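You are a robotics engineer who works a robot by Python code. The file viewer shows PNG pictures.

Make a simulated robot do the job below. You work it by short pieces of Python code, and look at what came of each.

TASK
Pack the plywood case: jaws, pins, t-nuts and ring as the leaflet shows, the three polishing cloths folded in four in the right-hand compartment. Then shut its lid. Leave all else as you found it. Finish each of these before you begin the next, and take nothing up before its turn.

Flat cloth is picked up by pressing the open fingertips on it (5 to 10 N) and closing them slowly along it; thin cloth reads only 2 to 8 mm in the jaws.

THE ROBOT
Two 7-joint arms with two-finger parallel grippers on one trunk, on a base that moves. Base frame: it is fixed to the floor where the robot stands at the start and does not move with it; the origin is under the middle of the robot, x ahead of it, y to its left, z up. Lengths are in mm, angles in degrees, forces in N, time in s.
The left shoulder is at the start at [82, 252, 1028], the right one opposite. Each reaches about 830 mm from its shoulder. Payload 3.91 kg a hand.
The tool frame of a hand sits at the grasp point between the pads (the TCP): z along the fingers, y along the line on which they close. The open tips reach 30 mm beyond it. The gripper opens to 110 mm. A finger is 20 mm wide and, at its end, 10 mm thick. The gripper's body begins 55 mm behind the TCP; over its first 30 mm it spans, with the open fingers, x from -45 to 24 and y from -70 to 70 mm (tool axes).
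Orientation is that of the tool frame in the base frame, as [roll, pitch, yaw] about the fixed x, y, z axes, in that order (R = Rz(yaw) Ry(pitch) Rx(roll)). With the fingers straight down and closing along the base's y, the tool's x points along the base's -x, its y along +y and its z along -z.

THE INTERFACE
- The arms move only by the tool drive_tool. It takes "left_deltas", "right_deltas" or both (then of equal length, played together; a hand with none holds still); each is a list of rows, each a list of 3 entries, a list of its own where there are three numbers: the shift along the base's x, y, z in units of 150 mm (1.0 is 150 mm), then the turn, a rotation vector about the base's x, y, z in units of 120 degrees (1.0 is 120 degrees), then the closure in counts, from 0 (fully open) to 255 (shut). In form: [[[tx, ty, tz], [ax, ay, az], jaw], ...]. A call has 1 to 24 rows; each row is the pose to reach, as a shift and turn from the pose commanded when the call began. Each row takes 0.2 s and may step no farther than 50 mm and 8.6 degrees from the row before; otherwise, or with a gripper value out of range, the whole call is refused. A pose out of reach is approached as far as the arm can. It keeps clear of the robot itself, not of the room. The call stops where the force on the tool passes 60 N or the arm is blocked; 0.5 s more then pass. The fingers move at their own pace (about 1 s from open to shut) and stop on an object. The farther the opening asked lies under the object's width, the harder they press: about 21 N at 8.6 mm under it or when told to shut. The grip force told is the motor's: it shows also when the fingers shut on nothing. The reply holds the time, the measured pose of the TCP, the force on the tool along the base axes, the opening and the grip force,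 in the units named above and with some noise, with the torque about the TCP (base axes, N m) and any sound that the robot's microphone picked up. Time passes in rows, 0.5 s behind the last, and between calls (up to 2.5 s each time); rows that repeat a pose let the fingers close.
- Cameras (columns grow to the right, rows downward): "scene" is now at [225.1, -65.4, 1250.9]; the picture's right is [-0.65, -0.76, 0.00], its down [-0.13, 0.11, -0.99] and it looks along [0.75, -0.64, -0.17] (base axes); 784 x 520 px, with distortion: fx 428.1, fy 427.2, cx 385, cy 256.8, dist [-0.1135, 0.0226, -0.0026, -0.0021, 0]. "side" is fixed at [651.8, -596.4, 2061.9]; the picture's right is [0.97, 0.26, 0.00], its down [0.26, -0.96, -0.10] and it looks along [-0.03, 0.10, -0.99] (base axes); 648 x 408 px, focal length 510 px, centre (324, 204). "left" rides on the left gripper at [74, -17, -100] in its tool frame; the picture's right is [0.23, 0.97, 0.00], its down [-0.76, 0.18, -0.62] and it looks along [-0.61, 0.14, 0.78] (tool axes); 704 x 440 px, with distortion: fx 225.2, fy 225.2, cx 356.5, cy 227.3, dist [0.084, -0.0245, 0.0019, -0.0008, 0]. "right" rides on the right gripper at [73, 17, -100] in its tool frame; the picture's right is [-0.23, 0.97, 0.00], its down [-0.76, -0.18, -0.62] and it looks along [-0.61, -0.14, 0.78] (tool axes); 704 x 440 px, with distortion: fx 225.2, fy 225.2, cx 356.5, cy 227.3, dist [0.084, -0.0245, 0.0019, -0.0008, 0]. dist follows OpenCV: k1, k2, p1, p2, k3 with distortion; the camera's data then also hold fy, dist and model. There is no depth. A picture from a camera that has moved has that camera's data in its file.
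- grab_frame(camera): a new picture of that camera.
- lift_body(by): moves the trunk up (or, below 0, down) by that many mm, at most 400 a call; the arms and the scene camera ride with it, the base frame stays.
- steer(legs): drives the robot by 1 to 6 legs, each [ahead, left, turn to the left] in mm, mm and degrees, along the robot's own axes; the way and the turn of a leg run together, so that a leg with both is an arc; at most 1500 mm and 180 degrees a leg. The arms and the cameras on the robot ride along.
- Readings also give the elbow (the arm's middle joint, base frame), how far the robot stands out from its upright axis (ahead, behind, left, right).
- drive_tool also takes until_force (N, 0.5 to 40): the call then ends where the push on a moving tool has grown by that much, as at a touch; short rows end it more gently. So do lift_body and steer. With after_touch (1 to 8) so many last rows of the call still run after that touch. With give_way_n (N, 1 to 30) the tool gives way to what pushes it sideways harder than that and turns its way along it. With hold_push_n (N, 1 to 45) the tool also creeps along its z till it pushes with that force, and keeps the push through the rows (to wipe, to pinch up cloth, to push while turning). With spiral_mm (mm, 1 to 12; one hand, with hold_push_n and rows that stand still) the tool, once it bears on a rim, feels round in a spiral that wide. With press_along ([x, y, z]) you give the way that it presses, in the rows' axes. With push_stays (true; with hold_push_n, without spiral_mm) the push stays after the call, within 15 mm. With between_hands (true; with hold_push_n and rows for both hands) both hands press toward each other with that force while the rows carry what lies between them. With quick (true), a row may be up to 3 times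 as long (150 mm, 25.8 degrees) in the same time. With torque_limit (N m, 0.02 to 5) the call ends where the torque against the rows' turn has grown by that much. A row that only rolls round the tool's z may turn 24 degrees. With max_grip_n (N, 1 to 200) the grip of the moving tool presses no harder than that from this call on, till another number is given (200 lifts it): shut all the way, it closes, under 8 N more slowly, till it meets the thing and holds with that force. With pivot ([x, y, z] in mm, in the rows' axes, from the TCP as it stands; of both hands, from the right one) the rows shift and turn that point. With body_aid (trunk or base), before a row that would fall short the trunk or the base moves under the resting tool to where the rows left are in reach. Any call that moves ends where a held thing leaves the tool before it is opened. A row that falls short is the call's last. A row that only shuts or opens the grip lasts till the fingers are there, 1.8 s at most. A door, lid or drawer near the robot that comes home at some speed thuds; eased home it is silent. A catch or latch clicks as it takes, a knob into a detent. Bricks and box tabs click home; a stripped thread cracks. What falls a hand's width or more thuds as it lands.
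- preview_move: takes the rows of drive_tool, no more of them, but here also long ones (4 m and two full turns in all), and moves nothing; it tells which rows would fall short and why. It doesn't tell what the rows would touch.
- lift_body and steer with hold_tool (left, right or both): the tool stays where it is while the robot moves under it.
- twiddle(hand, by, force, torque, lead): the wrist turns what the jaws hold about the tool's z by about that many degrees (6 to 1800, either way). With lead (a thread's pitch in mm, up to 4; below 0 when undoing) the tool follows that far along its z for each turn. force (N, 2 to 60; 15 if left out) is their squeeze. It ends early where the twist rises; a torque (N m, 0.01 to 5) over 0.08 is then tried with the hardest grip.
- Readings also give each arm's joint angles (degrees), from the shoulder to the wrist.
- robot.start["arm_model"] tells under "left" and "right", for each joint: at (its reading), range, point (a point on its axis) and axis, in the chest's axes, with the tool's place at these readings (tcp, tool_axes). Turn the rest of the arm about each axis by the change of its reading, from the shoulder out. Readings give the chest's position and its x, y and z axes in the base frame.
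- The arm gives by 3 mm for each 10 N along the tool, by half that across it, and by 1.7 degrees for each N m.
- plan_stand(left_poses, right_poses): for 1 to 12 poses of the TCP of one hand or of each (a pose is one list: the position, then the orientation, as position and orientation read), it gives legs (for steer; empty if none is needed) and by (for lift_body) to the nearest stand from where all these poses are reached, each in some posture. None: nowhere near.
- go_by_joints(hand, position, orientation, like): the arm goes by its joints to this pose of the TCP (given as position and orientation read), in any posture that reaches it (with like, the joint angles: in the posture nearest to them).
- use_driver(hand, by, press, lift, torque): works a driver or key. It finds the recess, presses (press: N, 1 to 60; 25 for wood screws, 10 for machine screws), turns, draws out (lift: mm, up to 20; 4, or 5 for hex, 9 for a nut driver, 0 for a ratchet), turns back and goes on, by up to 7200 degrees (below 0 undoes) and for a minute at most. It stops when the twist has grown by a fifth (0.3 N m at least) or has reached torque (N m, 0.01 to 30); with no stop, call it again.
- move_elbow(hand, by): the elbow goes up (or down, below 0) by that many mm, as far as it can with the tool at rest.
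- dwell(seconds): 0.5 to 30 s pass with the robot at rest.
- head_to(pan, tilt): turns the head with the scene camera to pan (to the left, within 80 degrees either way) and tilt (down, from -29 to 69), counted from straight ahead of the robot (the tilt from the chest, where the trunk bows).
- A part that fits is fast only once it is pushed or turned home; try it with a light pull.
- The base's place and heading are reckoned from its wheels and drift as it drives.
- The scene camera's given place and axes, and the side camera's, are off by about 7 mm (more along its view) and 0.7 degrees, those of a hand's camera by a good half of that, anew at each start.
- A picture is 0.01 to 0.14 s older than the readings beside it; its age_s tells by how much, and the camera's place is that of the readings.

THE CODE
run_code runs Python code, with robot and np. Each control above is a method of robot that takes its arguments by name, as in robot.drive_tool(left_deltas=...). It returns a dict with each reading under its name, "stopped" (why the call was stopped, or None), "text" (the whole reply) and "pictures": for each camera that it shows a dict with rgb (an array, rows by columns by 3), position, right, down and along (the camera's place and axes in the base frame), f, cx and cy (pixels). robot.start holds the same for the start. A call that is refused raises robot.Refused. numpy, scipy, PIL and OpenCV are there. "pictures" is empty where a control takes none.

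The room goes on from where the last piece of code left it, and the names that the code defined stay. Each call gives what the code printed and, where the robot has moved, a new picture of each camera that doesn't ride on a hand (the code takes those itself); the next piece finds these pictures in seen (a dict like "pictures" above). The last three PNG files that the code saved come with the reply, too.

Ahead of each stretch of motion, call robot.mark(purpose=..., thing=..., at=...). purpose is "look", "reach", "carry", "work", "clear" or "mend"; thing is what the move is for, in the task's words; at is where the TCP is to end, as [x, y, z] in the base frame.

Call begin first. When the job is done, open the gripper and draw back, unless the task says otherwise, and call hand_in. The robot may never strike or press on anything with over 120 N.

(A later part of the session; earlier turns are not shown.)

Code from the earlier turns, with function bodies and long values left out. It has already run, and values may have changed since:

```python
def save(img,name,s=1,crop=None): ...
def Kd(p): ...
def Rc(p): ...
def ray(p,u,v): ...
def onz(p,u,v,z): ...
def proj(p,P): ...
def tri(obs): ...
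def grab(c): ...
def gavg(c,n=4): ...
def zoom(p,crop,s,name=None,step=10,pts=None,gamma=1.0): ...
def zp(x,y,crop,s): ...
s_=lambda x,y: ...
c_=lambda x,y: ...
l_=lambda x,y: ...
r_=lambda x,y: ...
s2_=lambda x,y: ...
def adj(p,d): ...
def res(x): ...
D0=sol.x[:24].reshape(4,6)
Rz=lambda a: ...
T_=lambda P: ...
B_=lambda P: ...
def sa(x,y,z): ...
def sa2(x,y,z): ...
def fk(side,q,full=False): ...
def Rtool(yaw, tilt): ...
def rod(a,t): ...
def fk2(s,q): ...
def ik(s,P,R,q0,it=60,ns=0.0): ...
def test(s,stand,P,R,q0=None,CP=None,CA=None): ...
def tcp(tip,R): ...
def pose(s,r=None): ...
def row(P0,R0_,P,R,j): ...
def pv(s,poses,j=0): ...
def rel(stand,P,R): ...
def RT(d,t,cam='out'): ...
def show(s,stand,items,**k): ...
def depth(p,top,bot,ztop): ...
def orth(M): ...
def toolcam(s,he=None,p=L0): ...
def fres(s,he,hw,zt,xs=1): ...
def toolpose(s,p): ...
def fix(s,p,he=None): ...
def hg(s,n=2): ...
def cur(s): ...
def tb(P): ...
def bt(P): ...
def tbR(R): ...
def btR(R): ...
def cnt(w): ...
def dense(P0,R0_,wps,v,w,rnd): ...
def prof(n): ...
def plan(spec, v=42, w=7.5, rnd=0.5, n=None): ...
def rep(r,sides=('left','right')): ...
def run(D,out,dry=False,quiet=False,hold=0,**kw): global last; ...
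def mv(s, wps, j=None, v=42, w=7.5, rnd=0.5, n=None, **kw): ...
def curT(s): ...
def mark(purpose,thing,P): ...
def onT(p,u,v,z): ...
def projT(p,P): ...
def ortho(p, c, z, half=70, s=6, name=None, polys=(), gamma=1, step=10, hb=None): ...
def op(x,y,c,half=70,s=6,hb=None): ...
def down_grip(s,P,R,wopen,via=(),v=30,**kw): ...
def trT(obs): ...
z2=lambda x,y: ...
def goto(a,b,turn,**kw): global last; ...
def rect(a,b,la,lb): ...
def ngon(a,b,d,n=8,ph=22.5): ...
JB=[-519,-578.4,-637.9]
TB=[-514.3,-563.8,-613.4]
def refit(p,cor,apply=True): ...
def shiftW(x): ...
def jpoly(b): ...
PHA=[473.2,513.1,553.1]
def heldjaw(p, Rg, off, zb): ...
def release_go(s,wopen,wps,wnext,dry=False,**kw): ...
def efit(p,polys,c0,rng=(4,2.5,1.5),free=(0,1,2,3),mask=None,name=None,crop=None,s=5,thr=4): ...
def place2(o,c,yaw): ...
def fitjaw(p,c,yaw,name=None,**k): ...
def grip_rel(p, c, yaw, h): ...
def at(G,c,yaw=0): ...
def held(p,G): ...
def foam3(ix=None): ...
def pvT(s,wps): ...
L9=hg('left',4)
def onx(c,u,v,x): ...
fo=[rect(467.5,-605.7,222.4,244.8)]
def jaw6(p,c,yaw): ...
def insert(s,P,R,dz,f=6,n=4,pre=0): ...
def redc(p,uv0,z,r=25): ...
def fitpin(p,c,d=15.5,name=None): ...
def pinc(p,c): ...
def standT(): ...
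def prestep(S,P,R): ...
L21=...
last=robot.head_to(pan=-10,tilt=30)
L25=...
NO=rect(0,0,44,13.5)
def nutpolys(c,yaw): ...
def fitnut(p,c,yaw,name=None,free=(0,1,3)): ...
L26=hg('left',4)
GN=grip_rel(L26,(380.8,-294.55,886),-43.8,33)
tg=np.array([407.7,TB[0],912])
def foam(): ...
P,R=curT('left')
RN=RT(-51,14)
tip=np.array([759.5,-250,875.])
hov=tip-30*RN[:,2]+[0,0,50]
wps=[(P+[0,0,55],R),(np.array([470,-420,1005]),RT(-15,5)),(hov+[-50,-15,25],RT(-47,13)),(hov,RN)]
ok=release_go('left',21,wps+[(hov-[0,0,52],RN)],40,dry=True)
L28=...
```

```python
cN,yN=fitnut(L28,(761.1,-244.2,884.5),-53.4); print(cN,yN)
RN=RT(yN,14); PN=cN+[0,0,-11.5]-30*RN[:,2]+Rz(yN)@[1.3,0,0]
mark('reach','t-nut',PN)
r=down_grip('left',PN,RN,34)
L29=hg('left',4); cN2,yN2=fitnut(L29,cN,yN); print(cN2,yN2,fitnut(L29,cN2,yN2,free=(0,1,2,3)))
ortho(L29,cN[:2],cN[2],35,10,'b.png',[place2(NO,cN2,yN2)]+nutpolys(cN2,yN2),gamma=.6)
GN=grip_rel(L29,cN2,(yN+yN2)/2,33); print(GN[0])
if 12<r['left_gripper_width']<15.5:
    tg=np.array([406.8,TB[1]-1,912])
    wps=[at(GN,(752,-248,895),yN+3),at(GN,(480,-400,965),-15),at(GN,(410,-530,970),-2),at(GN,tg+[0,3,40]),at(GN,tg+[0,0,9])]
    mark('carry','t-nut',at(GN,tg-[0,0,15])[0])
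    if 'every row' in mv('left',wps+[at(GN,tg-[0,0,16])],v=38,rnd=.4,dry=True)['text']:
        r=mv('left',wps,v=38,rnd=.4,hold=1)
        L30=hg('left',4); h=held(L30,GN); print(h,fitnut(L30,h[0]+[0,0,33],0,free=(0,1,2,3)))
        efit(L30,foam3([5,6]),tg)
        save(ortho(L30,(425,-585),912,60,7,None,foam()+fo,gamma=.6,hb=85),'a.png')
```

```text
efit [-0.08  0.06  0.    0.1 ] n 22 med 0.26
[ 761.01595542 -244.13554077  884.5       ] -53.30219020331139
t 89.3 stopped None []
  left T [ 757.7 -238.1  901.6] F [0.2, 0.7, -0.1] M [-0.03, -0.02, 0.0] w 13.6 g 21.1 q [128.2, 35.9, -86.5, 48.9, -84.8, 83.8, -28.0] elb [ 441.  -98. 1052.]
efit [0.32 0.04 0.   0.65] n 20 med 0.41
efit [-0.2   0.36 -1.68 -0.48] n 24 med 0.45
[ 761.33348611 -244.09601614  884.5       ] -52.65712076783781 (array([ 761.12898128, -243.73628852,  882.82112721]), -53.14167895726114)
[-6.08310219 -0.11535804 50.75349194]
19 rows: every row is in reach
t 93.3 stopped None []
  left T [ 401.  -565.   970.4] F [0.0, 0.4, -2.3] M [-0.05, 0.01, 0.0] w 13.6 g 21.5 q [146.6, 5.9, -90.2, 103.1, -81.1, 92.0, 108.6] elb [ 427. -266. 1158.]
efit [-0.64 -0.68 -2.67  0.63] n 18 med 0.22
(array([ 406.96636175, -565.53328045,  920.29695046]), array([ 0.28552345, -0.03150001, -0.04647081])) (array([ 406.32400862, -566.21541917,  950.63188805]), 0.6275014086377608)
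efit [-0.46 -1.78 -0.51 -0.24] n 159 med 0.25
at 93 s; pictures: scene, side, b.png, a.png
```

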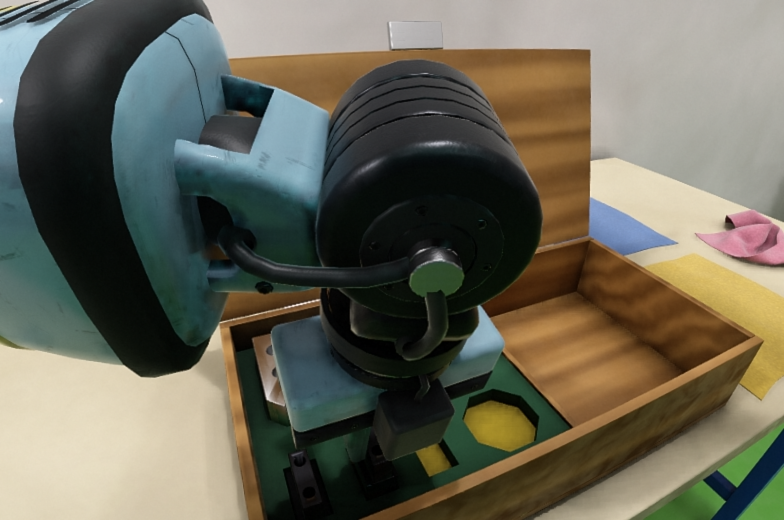

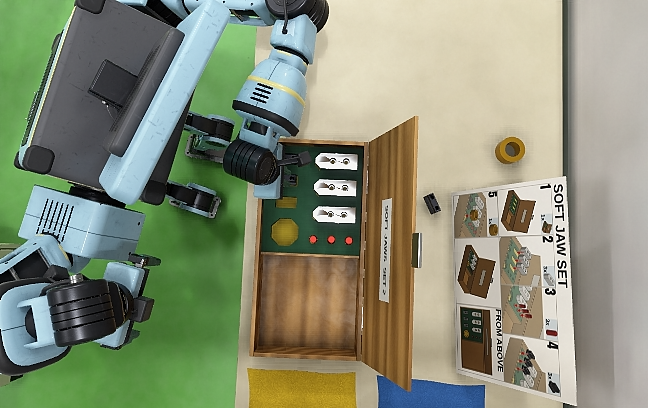

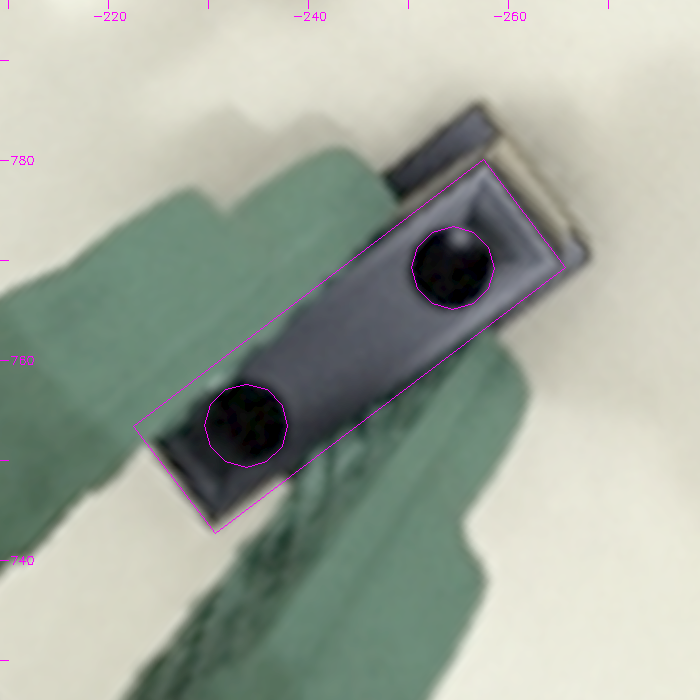

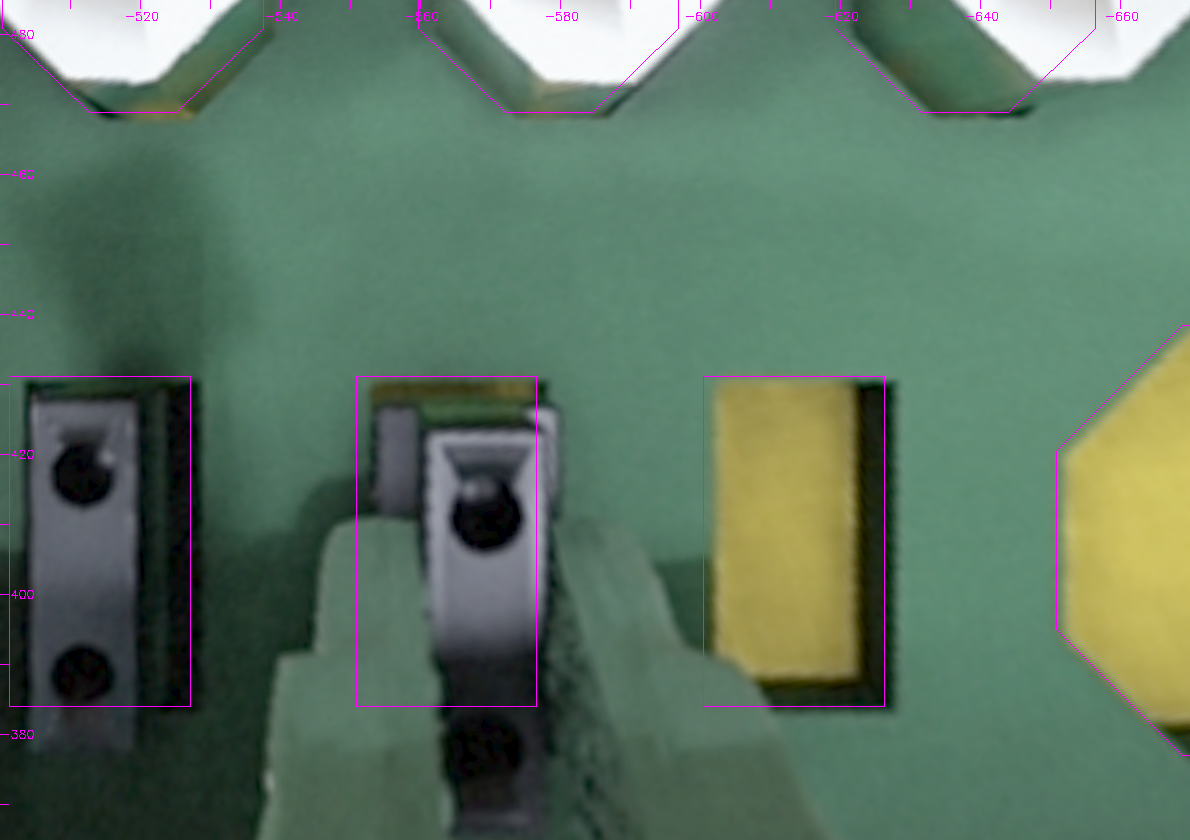

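```python
P,R=at(GN,(407.2,-565.15,912),-.2)
r=insert('left',P,R,17,4)
zoom(L9,(520,0,704,130),6,'a.png',gamma=.6)
def lid_clear(W,rad=(62,55,50)):
    # distance of upper arm, forearm and hand axes from the lid's left part
    A=np.array([589,-475,948.]);u=np.array([63,0,225.]);Lu=np.linalg.norm(u);u/=Lu
    out=[]
    for (p,q),r_ in zip([(W[1],W[3]),(W[3],W[5]),(W[5],W[6]+(W[6]-W[5])*1.0)],rad):
        X=p+np.linspace(0,1,30)[:,None]*(q-p); s=np.clip((X-A)@u,0,Lu); b=np.clip(X[:,1],-950,-475)
        C=A+s[:,None]*u; C[:,1]=b; out.append(round(np.linalg.norm(X-C,axis=1).min()-r_))
    return out
for S in [(70,-430,-20),(80,-400,-20),(90,-380,-25),(80,-380,-15)]:
    for t in (10,15,20,25,30):
        R=RT(-62,t);q,e,m,W=test('left',S,tcp((748,-592,880),R),R,q0=[130,20,-90,90,-90,85,0]); print(S,t,round(e),q.round(0),W[3].round(0),W[5].round(0),lid_clear(W))
```

```text
t 95.1 stopped stopped in row 4 (left hand): the force on the tool changed by as much as was asked; the commanded pose now lies on the row's line, as far along as the tool got []
  left T [ 402.1 -563.8  948.6] F [0.1, 0.3, -2.4] M [-0.04, 0.02, -0.01] w 13.6 g 21.1 q [144.5, 6.3, -91.7, 104.8, -83.4, 90.1, 109.8] elb [ 433. -265. 1147.]
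sank 13.5 [0.8 0.4]
(70, -430, -20) 10 0 [130.  10. -89.  51. -87.  85.  -1.] [ 555. -308. 1060.] [ 731. -560. 1087.] [117, -18, 49]
(70, -430, -20) 15 0 [128.  15. -87.  58. -89.  80.   2.] [ 561. -283. 1053.] [ 722. -544. 1083.] [138, -9, 42]
(70, -430, -20) 20 0 [126.  18. -85.  65. -92.  76.   5.] [ 565. -260. 1044.] [ 714. -529. 1077.] [158, -2, 36]
(70, -430, -20) 25 0 [125.  22. -83.  71. -95.  72.   7.] [ 567. -241. 1034.] [ 706. -514. 1070.] [177, 2, 30]
(70, -430, -20) 30 0 [122.  25. -81.  76. -98.  68.   9.] [ 568. -222. 1023.] [ 699. -499. 1062.] [194, 5, 25]
(80, -400, -20) 10 0 [130.   5. -89.  45. -87.  85.  -1.] [ 555. -307. 1060.] [ 731. -560. 1087.] [117, -17, 49]
(80, -400, -20) 15 0 [128.  10. -87.  54. -89.  80.   3.] [ 565. -280. 1054.] [ 722. -544. 1083.] [140, -7, 42]
(80, -400, -20) 20 0 [127.  14. -85.  61. -92.  76.   6.] [ 571. -257. 1046.] [ 714. -529. 1077.] [160, -1, 36]
(80, -400, -20) 25 0 [125.  17. -84.  68. -95.  72.   9.] [ 575. -237. 1037.] [ 706. -514. 1070.] [179, 4, 30]
(80, -400, -20) 30 0 [123.  21. -82.  73. -99.  67.  11.] [ 577. -218. 1027.] [ 699. -499. 1062.] [197, 6, 25]
(90, -380, -25) 10 0 [130.  12. -90.  55. -87.  84.   6.] [ 588. -287. 1061.] [ 731. -560. 1087.] [128, -2, 49]
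(90, -380, -25) 15 0 [128.  17. -87.  63. -91.  80.   9.] [ 595. -264. 1054.] [ 722. -544. 1083.] [150, 4, 42]
(90, -380, -25) 20 0 [127.  20. -85.  69. -94.  76.  12.] [ 600. -244. 1045.] [ 714. -529. 1077.] [170, 8, 36]
(90, -380, -25) 25 0 [125.  23. -83.  74. -97.  72.  15.] [ 603. -225. 1035.] [ 706. -514. 1070.] [188, 10, 30]
(90, -380, -25) 30 0 [ 123.   26.  -82.   79. -101.   68.   17.] [ 605. -208. 1025.] [ 699. -499. 1062.] [205, 11, 25]
(80, -380, -15) 10 7 [129. -16. -86.  15. -88.  85. -16.] [ 493. -356. 1058.] [ 726. -556. 1086.] [109, -50, 44]
(80, -380, -15) 15 0 [129.  -8. -87.  32. -88.  80.  -8.] [ 520. -313. 1055.] [ 722. -544. 1083.] [126, -27, 42]
(80, -380, -15) 20 0 [127.  -1. -86.  44. -90.  75.  -2.] [ 536. -278. 1049.] [ 714. -529. 1077.] [150, -13, 36]
(80, -380, -15) 25 0 [126.   4. -84.  53. -93.  71.   2.] [ 545. -252. 1041.] [ 706. -514. 1070.] [171, -4, 30]
(80, -380, -15) 30 0 [124.   8. -83.  60. -96.  66.   5.] [ 551. -230. 1032.] [ 699. -499. 1062.] [190, 1, 25]
at 95 s; pictures: scene, side, a.png
```

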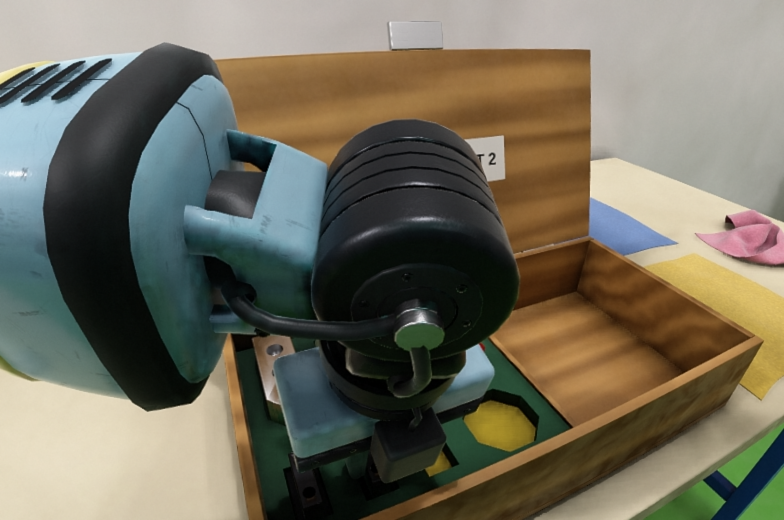

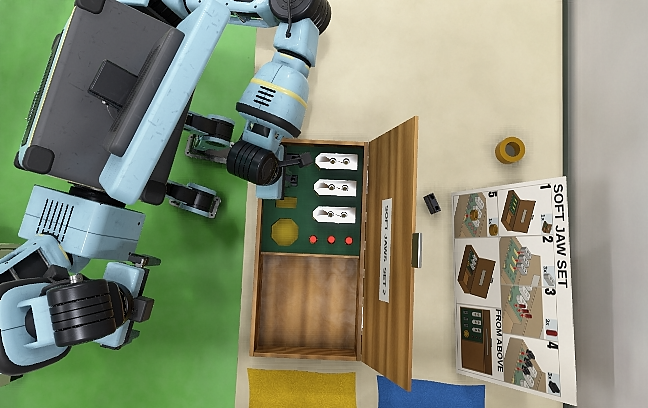

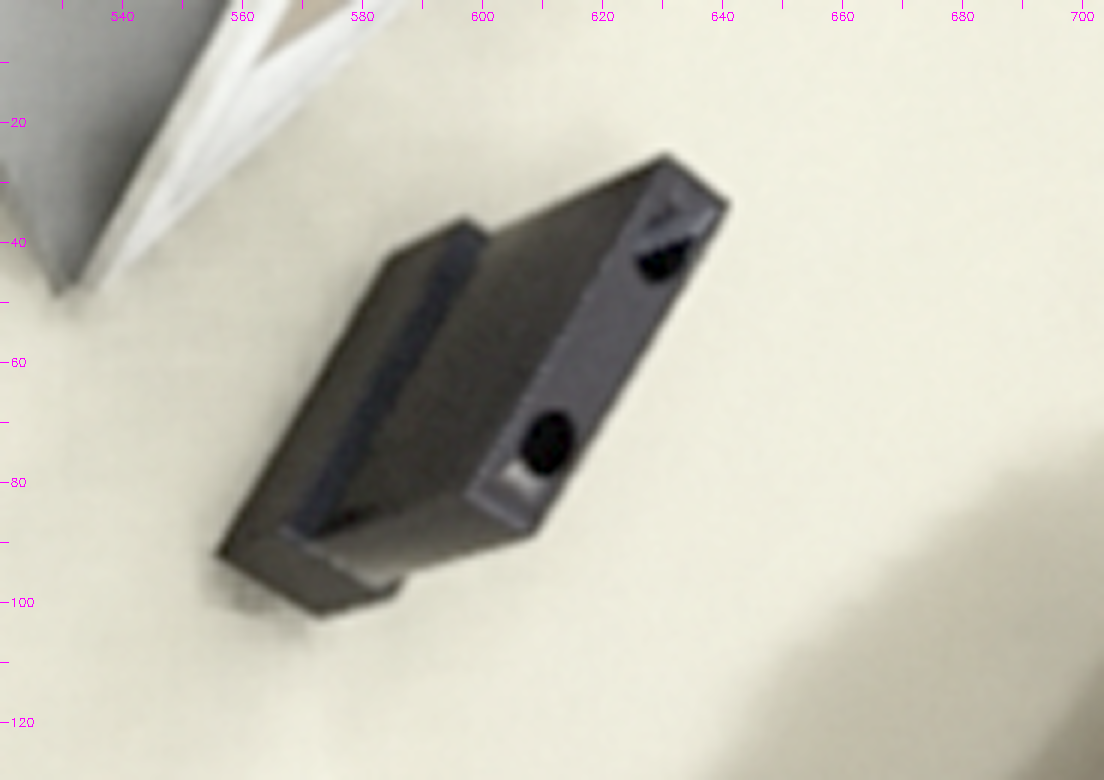

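```python
Sx=adj(gavg('side',3),D0[0])
CP=np.array(last['chest position']);CA=np.array(last['chest axes']).T
def tochest(X): return CA.T@(X-CP)
# point on the side camera's ray that lies at a given chest y
def onchest(p,u,v,ax,val):
    o=tochest(np.array(p['position']));d=CA.T@ray(p,u,v);return o+d*(val-o[ax])/d[ax]
zoom(Sx,(0,0,330,240),4,'a.png')
zoom(L21,(480,60,704,400),3,'b.png',gamma=.6)
print(tochest(tri([(L21,)+z2(1325,398),(L25,)+z2(1305,622)])[0]),tri([(L21,)+z2(1325,398),(L25,)+z2(1305,622)])[1])
print(tochest(tri([(L21,)+z2(1160,422),(L25,)+z2(1070,545)])[0]))
```

```text
[115.96643 -17.31753 -79.21633] [2.1 2.1]
[ 115.83699   14.74296 -221.23499]
at 95 s; pictures: a.png, b.png
```

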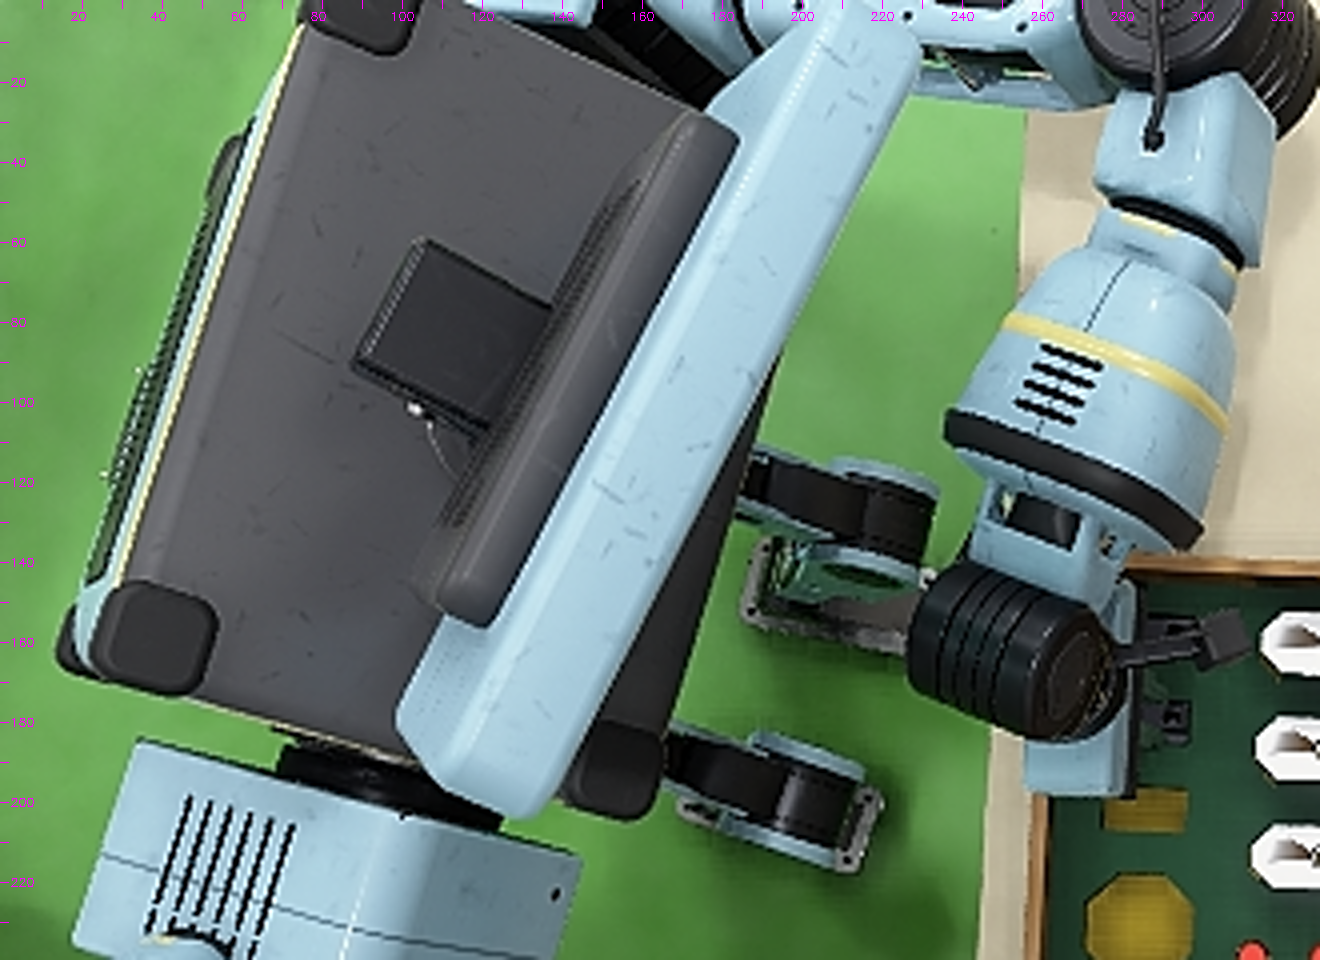

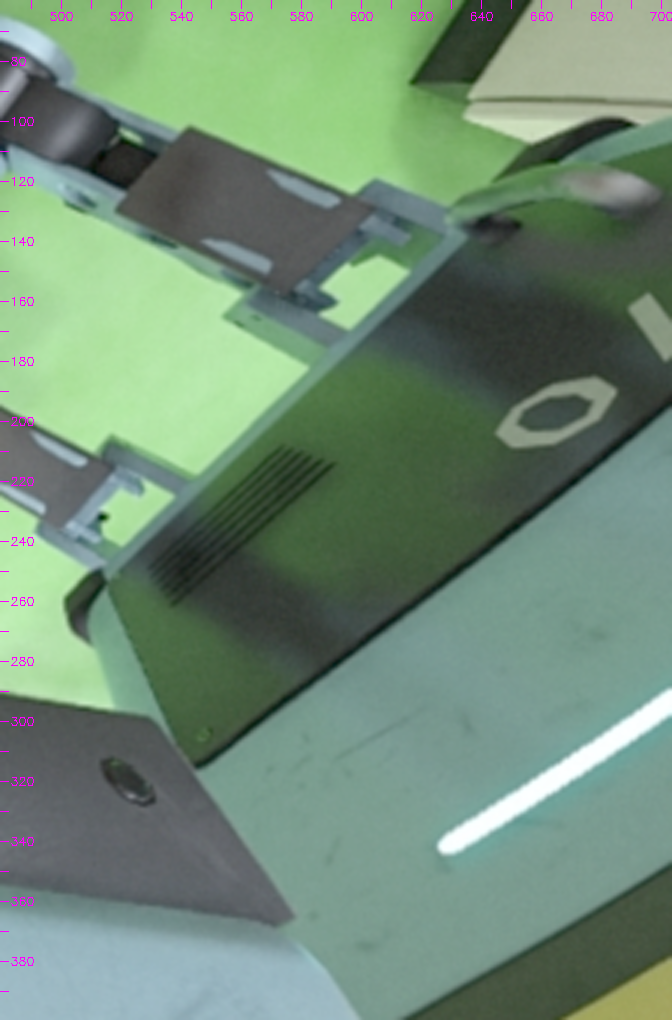

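```python
for S in [(85,-300,-55),(85,-260,-55),(85,-220,-55),(85,-240,-62)]:
    for t in (8,15,22):
        R=RT(-62,t);q,e,m,W=test('left',S,tcp((748,-592,880),R),R,q0=[130,20,-90,90,-90,85,0]); print(S,t,round(e),q.round(0),W[3].round(0),W[5].round(0),lid_clear(W,(62,66,55)))
    show('left',S,[('tp3',(408,-614,922),0,15,'out'),('ring',(928,-460,878),-28,20,'out'),('rp',(408,-682,920),-45,20,'out')])
```

```text
(85, -300, -55) 8 0 [129.  52. -87.  81. -91.  90.  21.] [ 669. -267. 1049.] [ 734. -566. 1088.] [151, 19, 47]
(85, -300, -55) 15 0 [125.  57. -82.  88. -96.  85.  24.] [ 672. -243. 1036.] [ 722. -544. 1083.] [173, 17, 37]
(85, -300, -55) 22 0 [ 121.   60.  -78.   94. -101.   80.   27.] [ 673. -220. 1025.] [ 711. -523. 1075.] [192, 13, 28]
stand left (85, -300, -55)
  tp3    err   0.0 marg   20 [147.  21. -97. 113. -78.  95. 144.] elb [ 585. -412. 1152.] wr [ 354. -614. 1125.] rel [442.  84.]
  ring   err   0.0 marg   34 [ 123.   66.  -78.   67. -104.   81.   28.] elb [ 671. -190. 1030.] wr [ 864. -426. 1075.] rel [615. 599.]
  rp     err   0.0 marg   24 [141.  20. -92. 110. -94.  91.  99.] elb [ 588. -426. 1120.] wr [ 357. -631. 1117.] rel [498.  45.]
(85, -260, -55) 8 0 [130.  45. -88.  72. -91.  89.  20.] [ 661. -268. 1053.] [ 734. -566. 1088.] [149, 16, 47]
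(85, -260, -55) 15 0 [127.  50. -84.  80. -96.  84.  23.] [ 667. -243. 1041.] [ 722. -544. 1083.] [175, 16, 37]
(85, -260, -55) 22 0 [ 123.   54.  -80.   87. -101.   79.   26.] [ 671. -220. 1029.] [ 711. -523. 1075.] [198, 13, 28]
stand left (85, -260, -55)
  tp3    err   0.0 marg   20 [146.  17. -98. 104. -79.  95. 140.] elb [ 568. -394. 1148.] wr [ 354. -614. 1125.] rel [475.  62.]
  ring   err   0.0 marg   35 [ 125.   59.  -81.   61. -104.   80.   29.] elb [ 673. -188. 1035.] wr [ 864. -426. 1075.] rel [647. 576.]
  rp     err   0.0 marg   25 [140.  16. -93. 100. -95.  90.  94.] elb [ 570. -408. 1117.] wr [ 357. -631. 1117.] rel [531.  23.]
(85, -220, -55) 8 0 [130.  37. -90.  61. -90.  88.  17.] [ 646. -272. 1057.] [ 734. -566. 1088.] [142, 10, 47]
(85, -220, -55) 15 0 [127.  42. -86.  70. -95.  83.  21.] [ 656. -245. 1046.] [ 722. -544. 1083.] [171, 12, 37]
(85, -220, -55) 22 0 [ 124.   47.  -82.   79. -101.   78.   25.] [ 664. -220. 1034.] [ 711. -523. 1075.] [197, 11, 28]
stand left (85, -220, -55)
  tp3    err   0.0 marg   20 [145.  12. -99.  94. -80.  95. 135.] elb [ 549. -376. 1144.] wr [ 354. -614. 1125.] rel [508.  39.]
  ring   err   0.0 marg   36 [ 126.   52.  -84.   53. -103.   79.   28.] elb [ 669. -190. 1040.] wr [ 864. -426. 1075.] rel [680. 553.]
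  rp     err   0.0 marg   26 [139.  10. -93.  90. -95.  89.  89.] elb [ 548. -389. 1113.] wr [ 357. -631. 1117.] rel [564.  -0.]
(85, -240, -62) 8 0 [129.  55. -86.  76. -92.  90.  22.] [ 672. -267. 1047.] [ 734. -566. 1088.] [153, 20, 47]
(85, -240, -62) 15 0 [125.  59. -82.  84. -97.  85.  25.] [ 677. -242. 1035.] [ 722. -544. 1083.] [177, 19, 37]
(85, -240, -62) 22 0 [ 121.   63.  -77.   91. -102.   80.   28.] [ 679. -220. 1024.] [ 711. -523. 1075.] [198, 14, 28]
stand left (85, -240, -62)
  tp3    err   0.0 marg   19 [146.  24. -99. 107. -80.  96. 142.] elb [ 579. -404. 1144.] wr [ 354. -614. 1125.] rel [482. 110.]
  ring   err   0.0 marg   33 [ 122.   69.  -77.   66. -105.   82.   30.] elb [ 680. -183. 1029.] wr [ 864. -426. 1075.] rel [590. 641.]
  rp     err   0.0 marg   23 [140.  23. -94. 103. -95.  92.  96.] elb [ 580. -418. 1114.] wr [ 357. -631. 1117.] rel [542.  78.]
at 95 s; pictures: none, as the robot has not moved
```

```python
def lid_clear(W,rad=(62,61,55)):
    A=np.array([594,-475,945.]);u=np.array([63,0,228.]);Lu=np.linalg.norm(u);u/=Lu
    out=[]
    for (p,q),r_ in zip([(W[1],W[3]),(W[3],W[5]),(W[5],W[6]+(W[6]-W[5])*1.0)],rad):
        X=p+np.linspace(0,1,30)[:,None]*(q-p); s=np.clip((X-A)@u,0,Lu); b=np.clip(X[:,1],-950,-475)
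        C=A+s[:,None]*u; C[:,1]=b; out.append(round(np.linalg.norm(X-C,axis=1).min()-r_))
    return out
for S in [(85,-280,-60),(88,-260,-68),(88,-300,-68)]:
    for t in (-6,0,6):
        for n,p,d in [('tC',(748,-592,880),-62),('hov',(750,-560,905),-62),('tp3',(408,-614,922),0),('tp3up',(408,-500,985),-10)]:
            R=RT(d,t);q,e,m,W=test('left',S,tcp(p,R),R,q0=[130,20,-90,90,-90,85,0]); print(S,t,n,round(e),q.round(0),W[3].round(0),W[5].round(0),lid_clear(W))
```

```text
(85, -280, -60) -6 tC 0 [134.  48. -96.  66. -83.  99.  16.] [ 663. -319. 1066.] [ 758. -611. 1089.] [98, 16, 65]
(85, -280, -60) -6 hov 0 [137.  54. -95.  72. -83. 103.  17.] [ 670. -287. 1074.] [ 760. -579. 1114.] [130, 24, 60]
(85, -280, -60) -6 tp3 0 [139.  36. -90. 111. -71.  89. 136.] [ 630. -381. 1104.] [ 430. -614. 1131.] [32, 6, 135]
(85, -280, -60) -6 tp3up 0 [146.  48. -80. 128. -58.  97. 134.] [ 655. -305. 1123.] [ 429. -504. 1194.] [108, 62, 151]
(85, -280, -60) 0 tC 0 [132.  53. -91.  74. -87.  96.  19.] [ 670. -295. 1058.] [ 748. -592. 1090.] [123, 20, 55]
(85, -280, -60) 0 hov 0 [134.  58. -90.  79. -86.  99.  19.] [ 674. -265. 1064.] [ 750. -560. 1115.] [152, 25, 50]
(85, -280, -60) 0 tp3 0 [142.  33. -92. 112. -74.  91. 139.] [ 621. -391. 1117.] [ 408. -614. 1132.] [24, 11, 145]
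(85, -280, -60) 0 tp3up 0 [148.  46. -82. 130. -60.  98. 137.] [ 648. -315. 1136.] [ 408. -500. 1195.] [98, 67, 162]
(85, -280, -60) 6 tC 0 [129.  57. -87.  80. -91.  92.  22.] [ 675. -273. 1048.] [ 738. -573. 1089.] [145, 22, 45]
(85, -280, -60) 6 hov 0 [131.  62. -85.  85. -90.  96.  21.] [ 677. -244. 1053.] [ 740. -541. 1114.] [171, 24, 40]
(85, -280, -60) 6 tp3 0 [144.  30. -94. 113. -76.  93. 142.] [ 610. -402. 1129.] [ 386. -614. 1131.] [19, 15, 155]
(85, -280, -60) 6 tp3up 0 [151.  43. -83. 131. -63. 100. 140.] [ 639. -325. 1150.] [ 386. -496. 1194.] [89, 70, 171]
(88, -260, -68) -6 tC 0 [133.  60. -93.  72. -85. 102.  19.] [ 677. -315. 1056.] [ 758. -611. 1089.] [105, 25, 65]
(88, -260, -68) -6 hov 0 [135.  65. -91.  78. -85. 105.  19.] [ 682. -286. 1060.] [ 760. -579. 1114.] [133, 31, 60]
(88, -260, -68) -6 tp3 0 [139.  45. -89. 115. -72.  91. 140.] [ 643. -394. 1094.] [ 430. -614. 1131.] [20, -10, 135]
(88, -260, -68) -6 tp3up 0 [145.  56. -78. 131. -57.  99. 139.] [ 666. -325. 1109.] [ 429. -504. 1194.] [91, 46, 151]
(88, -260, -68) 0 tC 0 [130.  64. -88.  79. -89.  98.  21.] [ 682. -294. 1047.] [ 748. -592. 1090.] [127, 27, 55]
(88, -260, -68) 0 hov 0 [132.  69. -85.  84. -88. 102.  21.] [ 685. -265. 1051.] [ 750. -560. 1115.] [152, 30, 50]
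(88, -260, -68) 0 tp3 0 [141.  42. -92. 116. -74.  93. 143.] [ 633. -405. 1107.] [ 408. -614. 1132.] [8, -6, 145]
(88, -260, -68) 0 tp3up 0 [148.  53. -80. 133. -59. 101. 142.] [ 659. -335. 1124.] [ 408. -500. 1195.] [78, 49, 162]
(88, -260, -68) 6 tC 0 [126.  68. -82.  85. -92.  94.  23.] [ 685. -273. 1038.] [ 738. -573. 1089.] [145, 27, 45]
(88, -260, -68) 6 hov 0 [127.  72. -80.  90. -91.  98.  23.] [ 686. -245. 1041.] [ 740. -541. 1114.] [168, 27, 40]
(88, -260, -68) 6 tp3 0 [144.  39. -94. 117. -76.  95. 145.] [ 623. -416. 1120.] [ 386. -614. 1131.] [0, -4, 155]
(88, -260, -68) 6 tp3up 0 [151.  50. -83. 134. -61. 102. 145.] [ 650. -346. 1139.] [ 386. -496. 1194.] [67, 50, 171]
(88, -300, -68) -6 tC 0 [131.  67. -90.  81. -86. 103.  20.] [ 685. -314. 1048.] [ 758. -611. 1089.] [104, 29, 65]
(88, -300, -68) -6 hov 0 [133.  72. -87.  85. -86. 107.  20.] [ 686. -287. 1050.] [ 760. -579. 1114.] [127, 33, 60]
(88, -300, -68) -6 tp3 0 [139.  50. -87. 124. -71.  91. 143.] [ 656. -408. 1090.] [ 430. -614. 1131.] [8, -25, 135]
(88, -300, -68) -6 tp3up 0 [145.  61. -74. 138. -53. 100. 142.] [ 673. -338. 1102.] [ 429. -504. 1194.] [79, 36, 151]
(88, -300, -68) 0 tC 0 [128.  71. -84.  87. -89.  99.  22.] [ 686. -294. 1040.] [ 748. -592. 1090.] [121, 30, 55]
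(88, -300, -68) 0 hov 0 [128.  76. -80.  91. -89. 104.  21.] [ 686. -267. 1042.] [ 750. -560. 1115.] [143, 31, 50]
(88, -300, -68) 0 tp3 0 [142.  47. -90. 124. -73.  94. 146.] [ 647. -421. 1104.] [ 408. -614. 1132.] [-7, -24, 145]
(88, -300, -68) 0 tp3up 0 [148.  58. -76. 139. -55. 101. 145.] [ 667. -351. 1118.] [ 408. -500. 1195.] [64, 36, 162]
(88, -300, -68) 6 tC 0 [123.  74. -78.  93. -92.  95.  24.] [ 687. -274. 1032.] [ 738. -573. 1089.] [138, 28, 45]
(88, -300, -68) 6 hov 0 [123.  79. -74.  96. -91.  99.  23.] [ 685. -247. 1035.] [ 740. -541. 1114.] [157, 27, 40]
(88, -300, -68) 6 tp3 0 [145.  43. -93. 125. -75.  96. 149.] [ 636. -434. 1118.] [ 386. -614. 1131.] [-21, -25, 155]
(88, -300, -68) 6 tp3up 0 [152.  54. -78. 141. -57. 103. 148.] [ 659. -364. 1134.] [ 386. -496. 1194.] [50, 34, 171]
at 95 s; pictures: none, as the robot has not moved
```

```python
best=[]
for turn in (-52,-58,-64,-70):
    a0=283-79*np.cos(np.radians(turn))+175*np.sin(np.radians(turn))
    for b0 in (-260,-220,-180,-140):
        for t in (5,12):
            S=(round(a0),b0,turn); cl=[]
            for n,p,d in [('tC',(748,-592,880),-62),('hov',(750,-585,902),-62),('tp3',(408,-614,922),0)]:
                R=RT(d,t);q,e,m,W=test('left',S,tcp(p,R),R,q0=[130,20,-90,90,-90,85,0]); cl.append(min(lid_clear(W)) if e<1 else -99)
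            best.append((min(cl),S,t,cl))
for b in sorted(best,reverse=True)[:12]: print(b)
```

```text
(20, (92, -180, -70), 5, [22, 20, 31])
(19, (93, -260, -58), 5, [21, 19, 27])
(19, (92, -180, -70), 12, [21, 19, 38])
(19, (91, -220, -64), 5, [21, 19, 29])
(18, (93, -260, -58), 12, [21, 18, 32])
(18, (91, -220, -64), 12, [21, 18, 35])
(15, (93, -220, -58), 12, [17, 15, 57])
(15, (92, -140, -70), 12, [17, 15, 64])
(15, (91, -180, -64), 12, [17, 15, 60])
(14, (96, -260, -52), 12, [17, 14, 54])
(14, (93, -220, -58), 5, [15, 14, 48])
(13, (96, -260, -52), 5, [15, 13, 46])
at 95 s; pictures: none, as the robot has not moved
```

```python
S3=(90,-225,-63)
RN=RT(-62,8); Pe=np.array([752,-400,985.])
pre=prestep(S3,Pe,RN); pr=rel(S3,Pe,RN)[0]; print(pre[0],pr)
c=np.array(standT())
def sweep(c,S,pr):
    dh=np.radians(S[2]-c[2]); Vf=lambda t:np.eye(2) if abs(t)<1e-6 else np.array([[np.sin(t),-(1-np.cos(t))],[1-np.cos(t),np.sin(t)]])/t
    u=np.linalg.solve(Vf(dh),(Rz(-c[2])@[S[0]-c[0],S[1]-c[1],0])[:2])
    for f in np.linspace(0,1,6):
        o=np.r_[c[:2],0]+Rz(c[2])@np.r_[Vf(dh*f)@u*f,0]; M=Rz(c[2]+np.degrees(dh)*f)
        print(o[:2].round(0),[(o+M@np.array(p))[:2].round(0) for p in pr])
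sweep(c,S3,[pr,(79,175,0),(36,-500,0),(-320,-150,0),(-320,150,0)])
P,R=curT('left')
wps=[(P+[-3,0,55],R),(np.array([430,-420,1010]),RT(-5,10)),pre]
ok=release_go('left',21,wps,36,dry=True)
```

```text
[544.96434421 -30.65219412 985.        ] [456.46785256 510.39798156 985.        ]
[  -9. -433.] [array([545., -31.]), array([ 105., -279.]), array([ -79., -930.]), array([-353., -512.]), array([-290., -219.])]
[  -5. -386.] [array([612., -87.]), array([ 135., -254.]), array([-161., -862.]), array([-358., -403.]), array([-244., -125.])]
[   8. -340.] [array([ 667., -155.]), array([ 168., -235.]), array([-231., -781.]), array([-343., -294.]), array([-181.,  -41.])]
[  28. -297.] [array([ 710., -231.]), array([ 205., -222.]), array([-284., -689.]), array([-309., -190.]), array([-105.,   30.])]
[  56. -258.] [array([ 738., -314.]), array([ 243., -215.]), array([-321., -589.]), array([-257.,  -94.]), array([-18.,  87.])]
[  90. -225.] [array([ 752., -400.]), array([ 282., -216.]), array([-339., -484.]), array([-189.,   -8.]), array([ 78., 128.])]
18 rows: every row is in reach
at 95 s; pictures: scene, side
```

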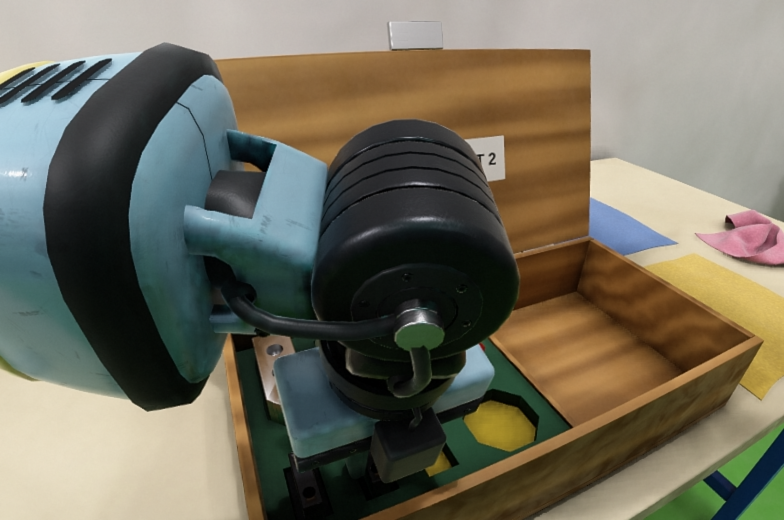

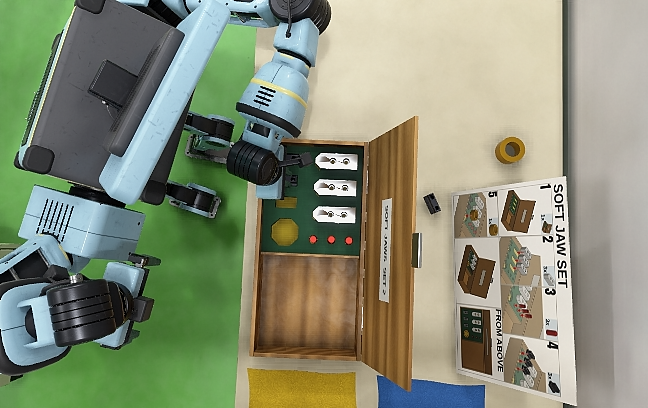

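```python
mark('reach','t-nut',(748,-592,905))
r=release_go('left',21,wps,36)
r=goto(*S3); rep(r,('left',))
L31=hg('left',4); save(L31['rgb'],'a.png',2)
```

```text
t 99.2 stopped None []
  left T [544.  -28.8 983.7] F [0.2, 0.1, -0.4] M [-0.01, 0.01, 0.01] w 35.6 g 0.1 q [139.6, 82.8, -82.6, 100.9, -86.5, 103.9, 19.3] elb [ 260.  100. 1054.]
leg [-50. 233.] -50.8 stand [  89. -228.    3.] -62.4 None [540.0, 320.0, 640.0, 520.0] [180.0, -251.6, 1039.4]
t 102.0 stopped None []
  left T [ 753.4 -394.1  984.2] F [0.3, 0.3, -0.6] M [-0.05, 0.03, -0.01] w 35.6 g 0.0 q [139.6, 82.8, -82.6, 100.9, -86.5, 104.0, 19.4] elb [ 670.  -93. 1054.]
at 102 s; pictures: scene, side, a.png
```

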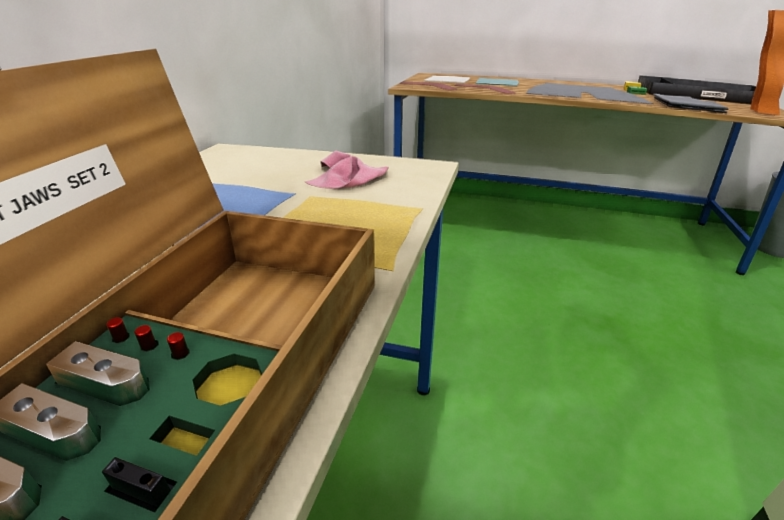

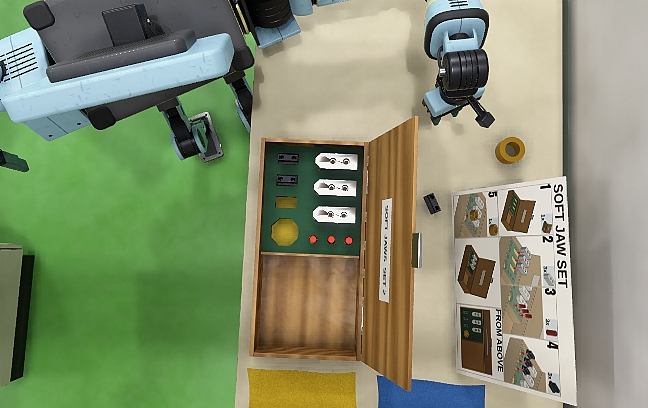

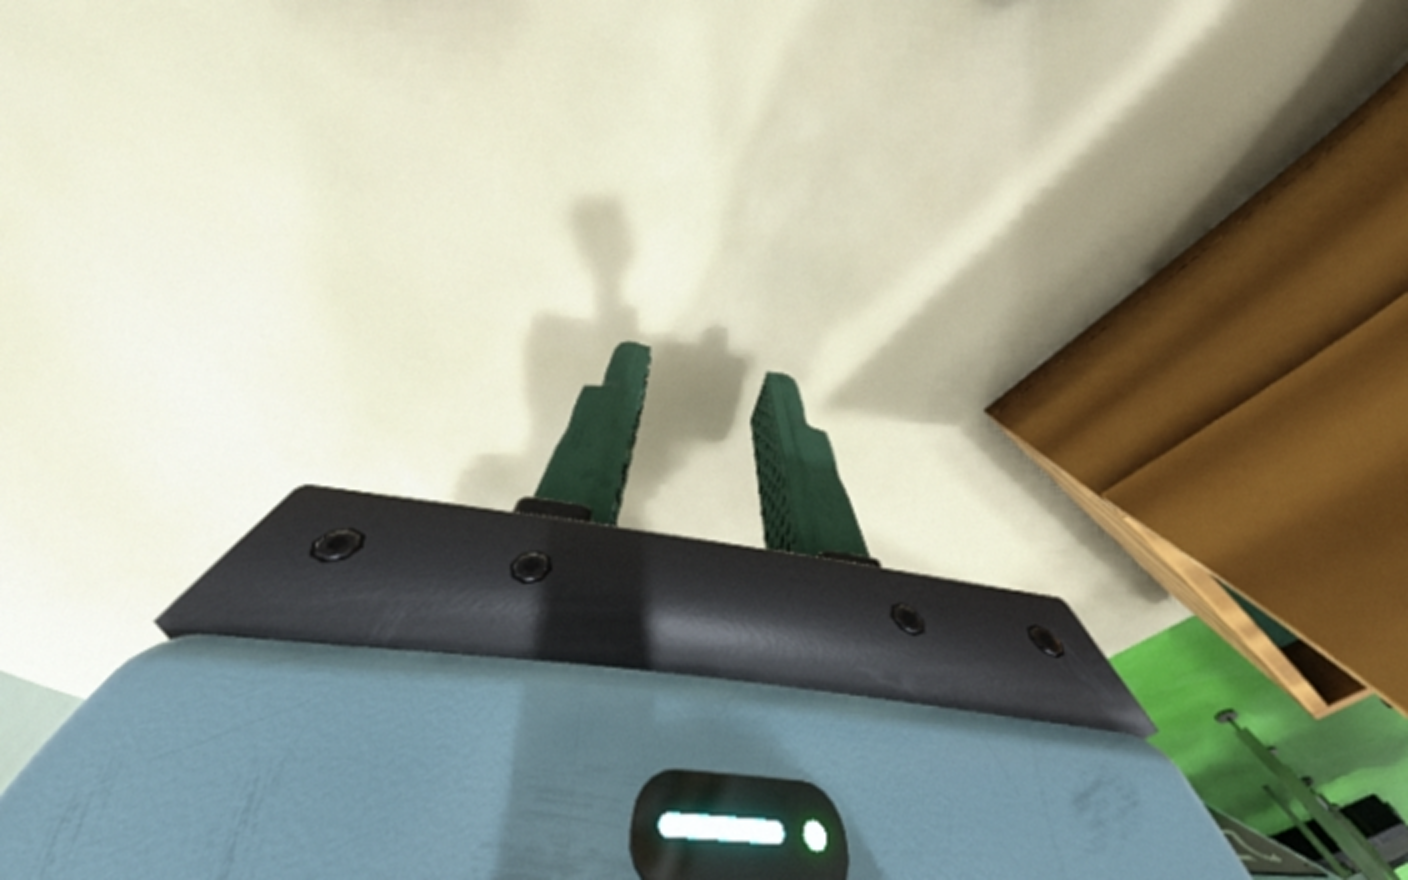

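```python
print(onT(L31,*z2(985,410),853),onT(L31,*z2(1318,718),945),onT(L31,*z2(1103,495),945))
P1=np.array([753,-535,932.])
if pvT('left',[(np.array([753,-450,945.]),RN),(P1,RN),(np.array([746,-588,903.]),RN)]):
    r=mv('left',[(np.array([753,-450,945.]),RN),(P1,RN)],v=30)
    L32=hg('left',4); save(L32['rgb'],'a.png',2); ortho(L32,(748,-592),885,40,10,'b.png',gamma=.6)
    zoom(gavg('side',3),(360,40,520,230),5,'c.png')
```

```text
[ 592.72125498 -464.13092403  853.        ] [ 359.4998832  -470.59916573  945.        ] [ 601.44381468 -463.95475553  945.        ]
every row is in reach
t 104.0 stopped None []
  left T [ 753.7 -533.7  930.6] F [0.1, 0.2, -0.6] M [-0.03, 0.01, 0.0] w 35.6 g 0.0 q [131.8, 62.2, -86.3, 84.0, -90.6, 93.3, 22.0] elb [ 681. -213. 1059.]
at 104 s; pictures: scene, side, a.png, b.png, c.png
```

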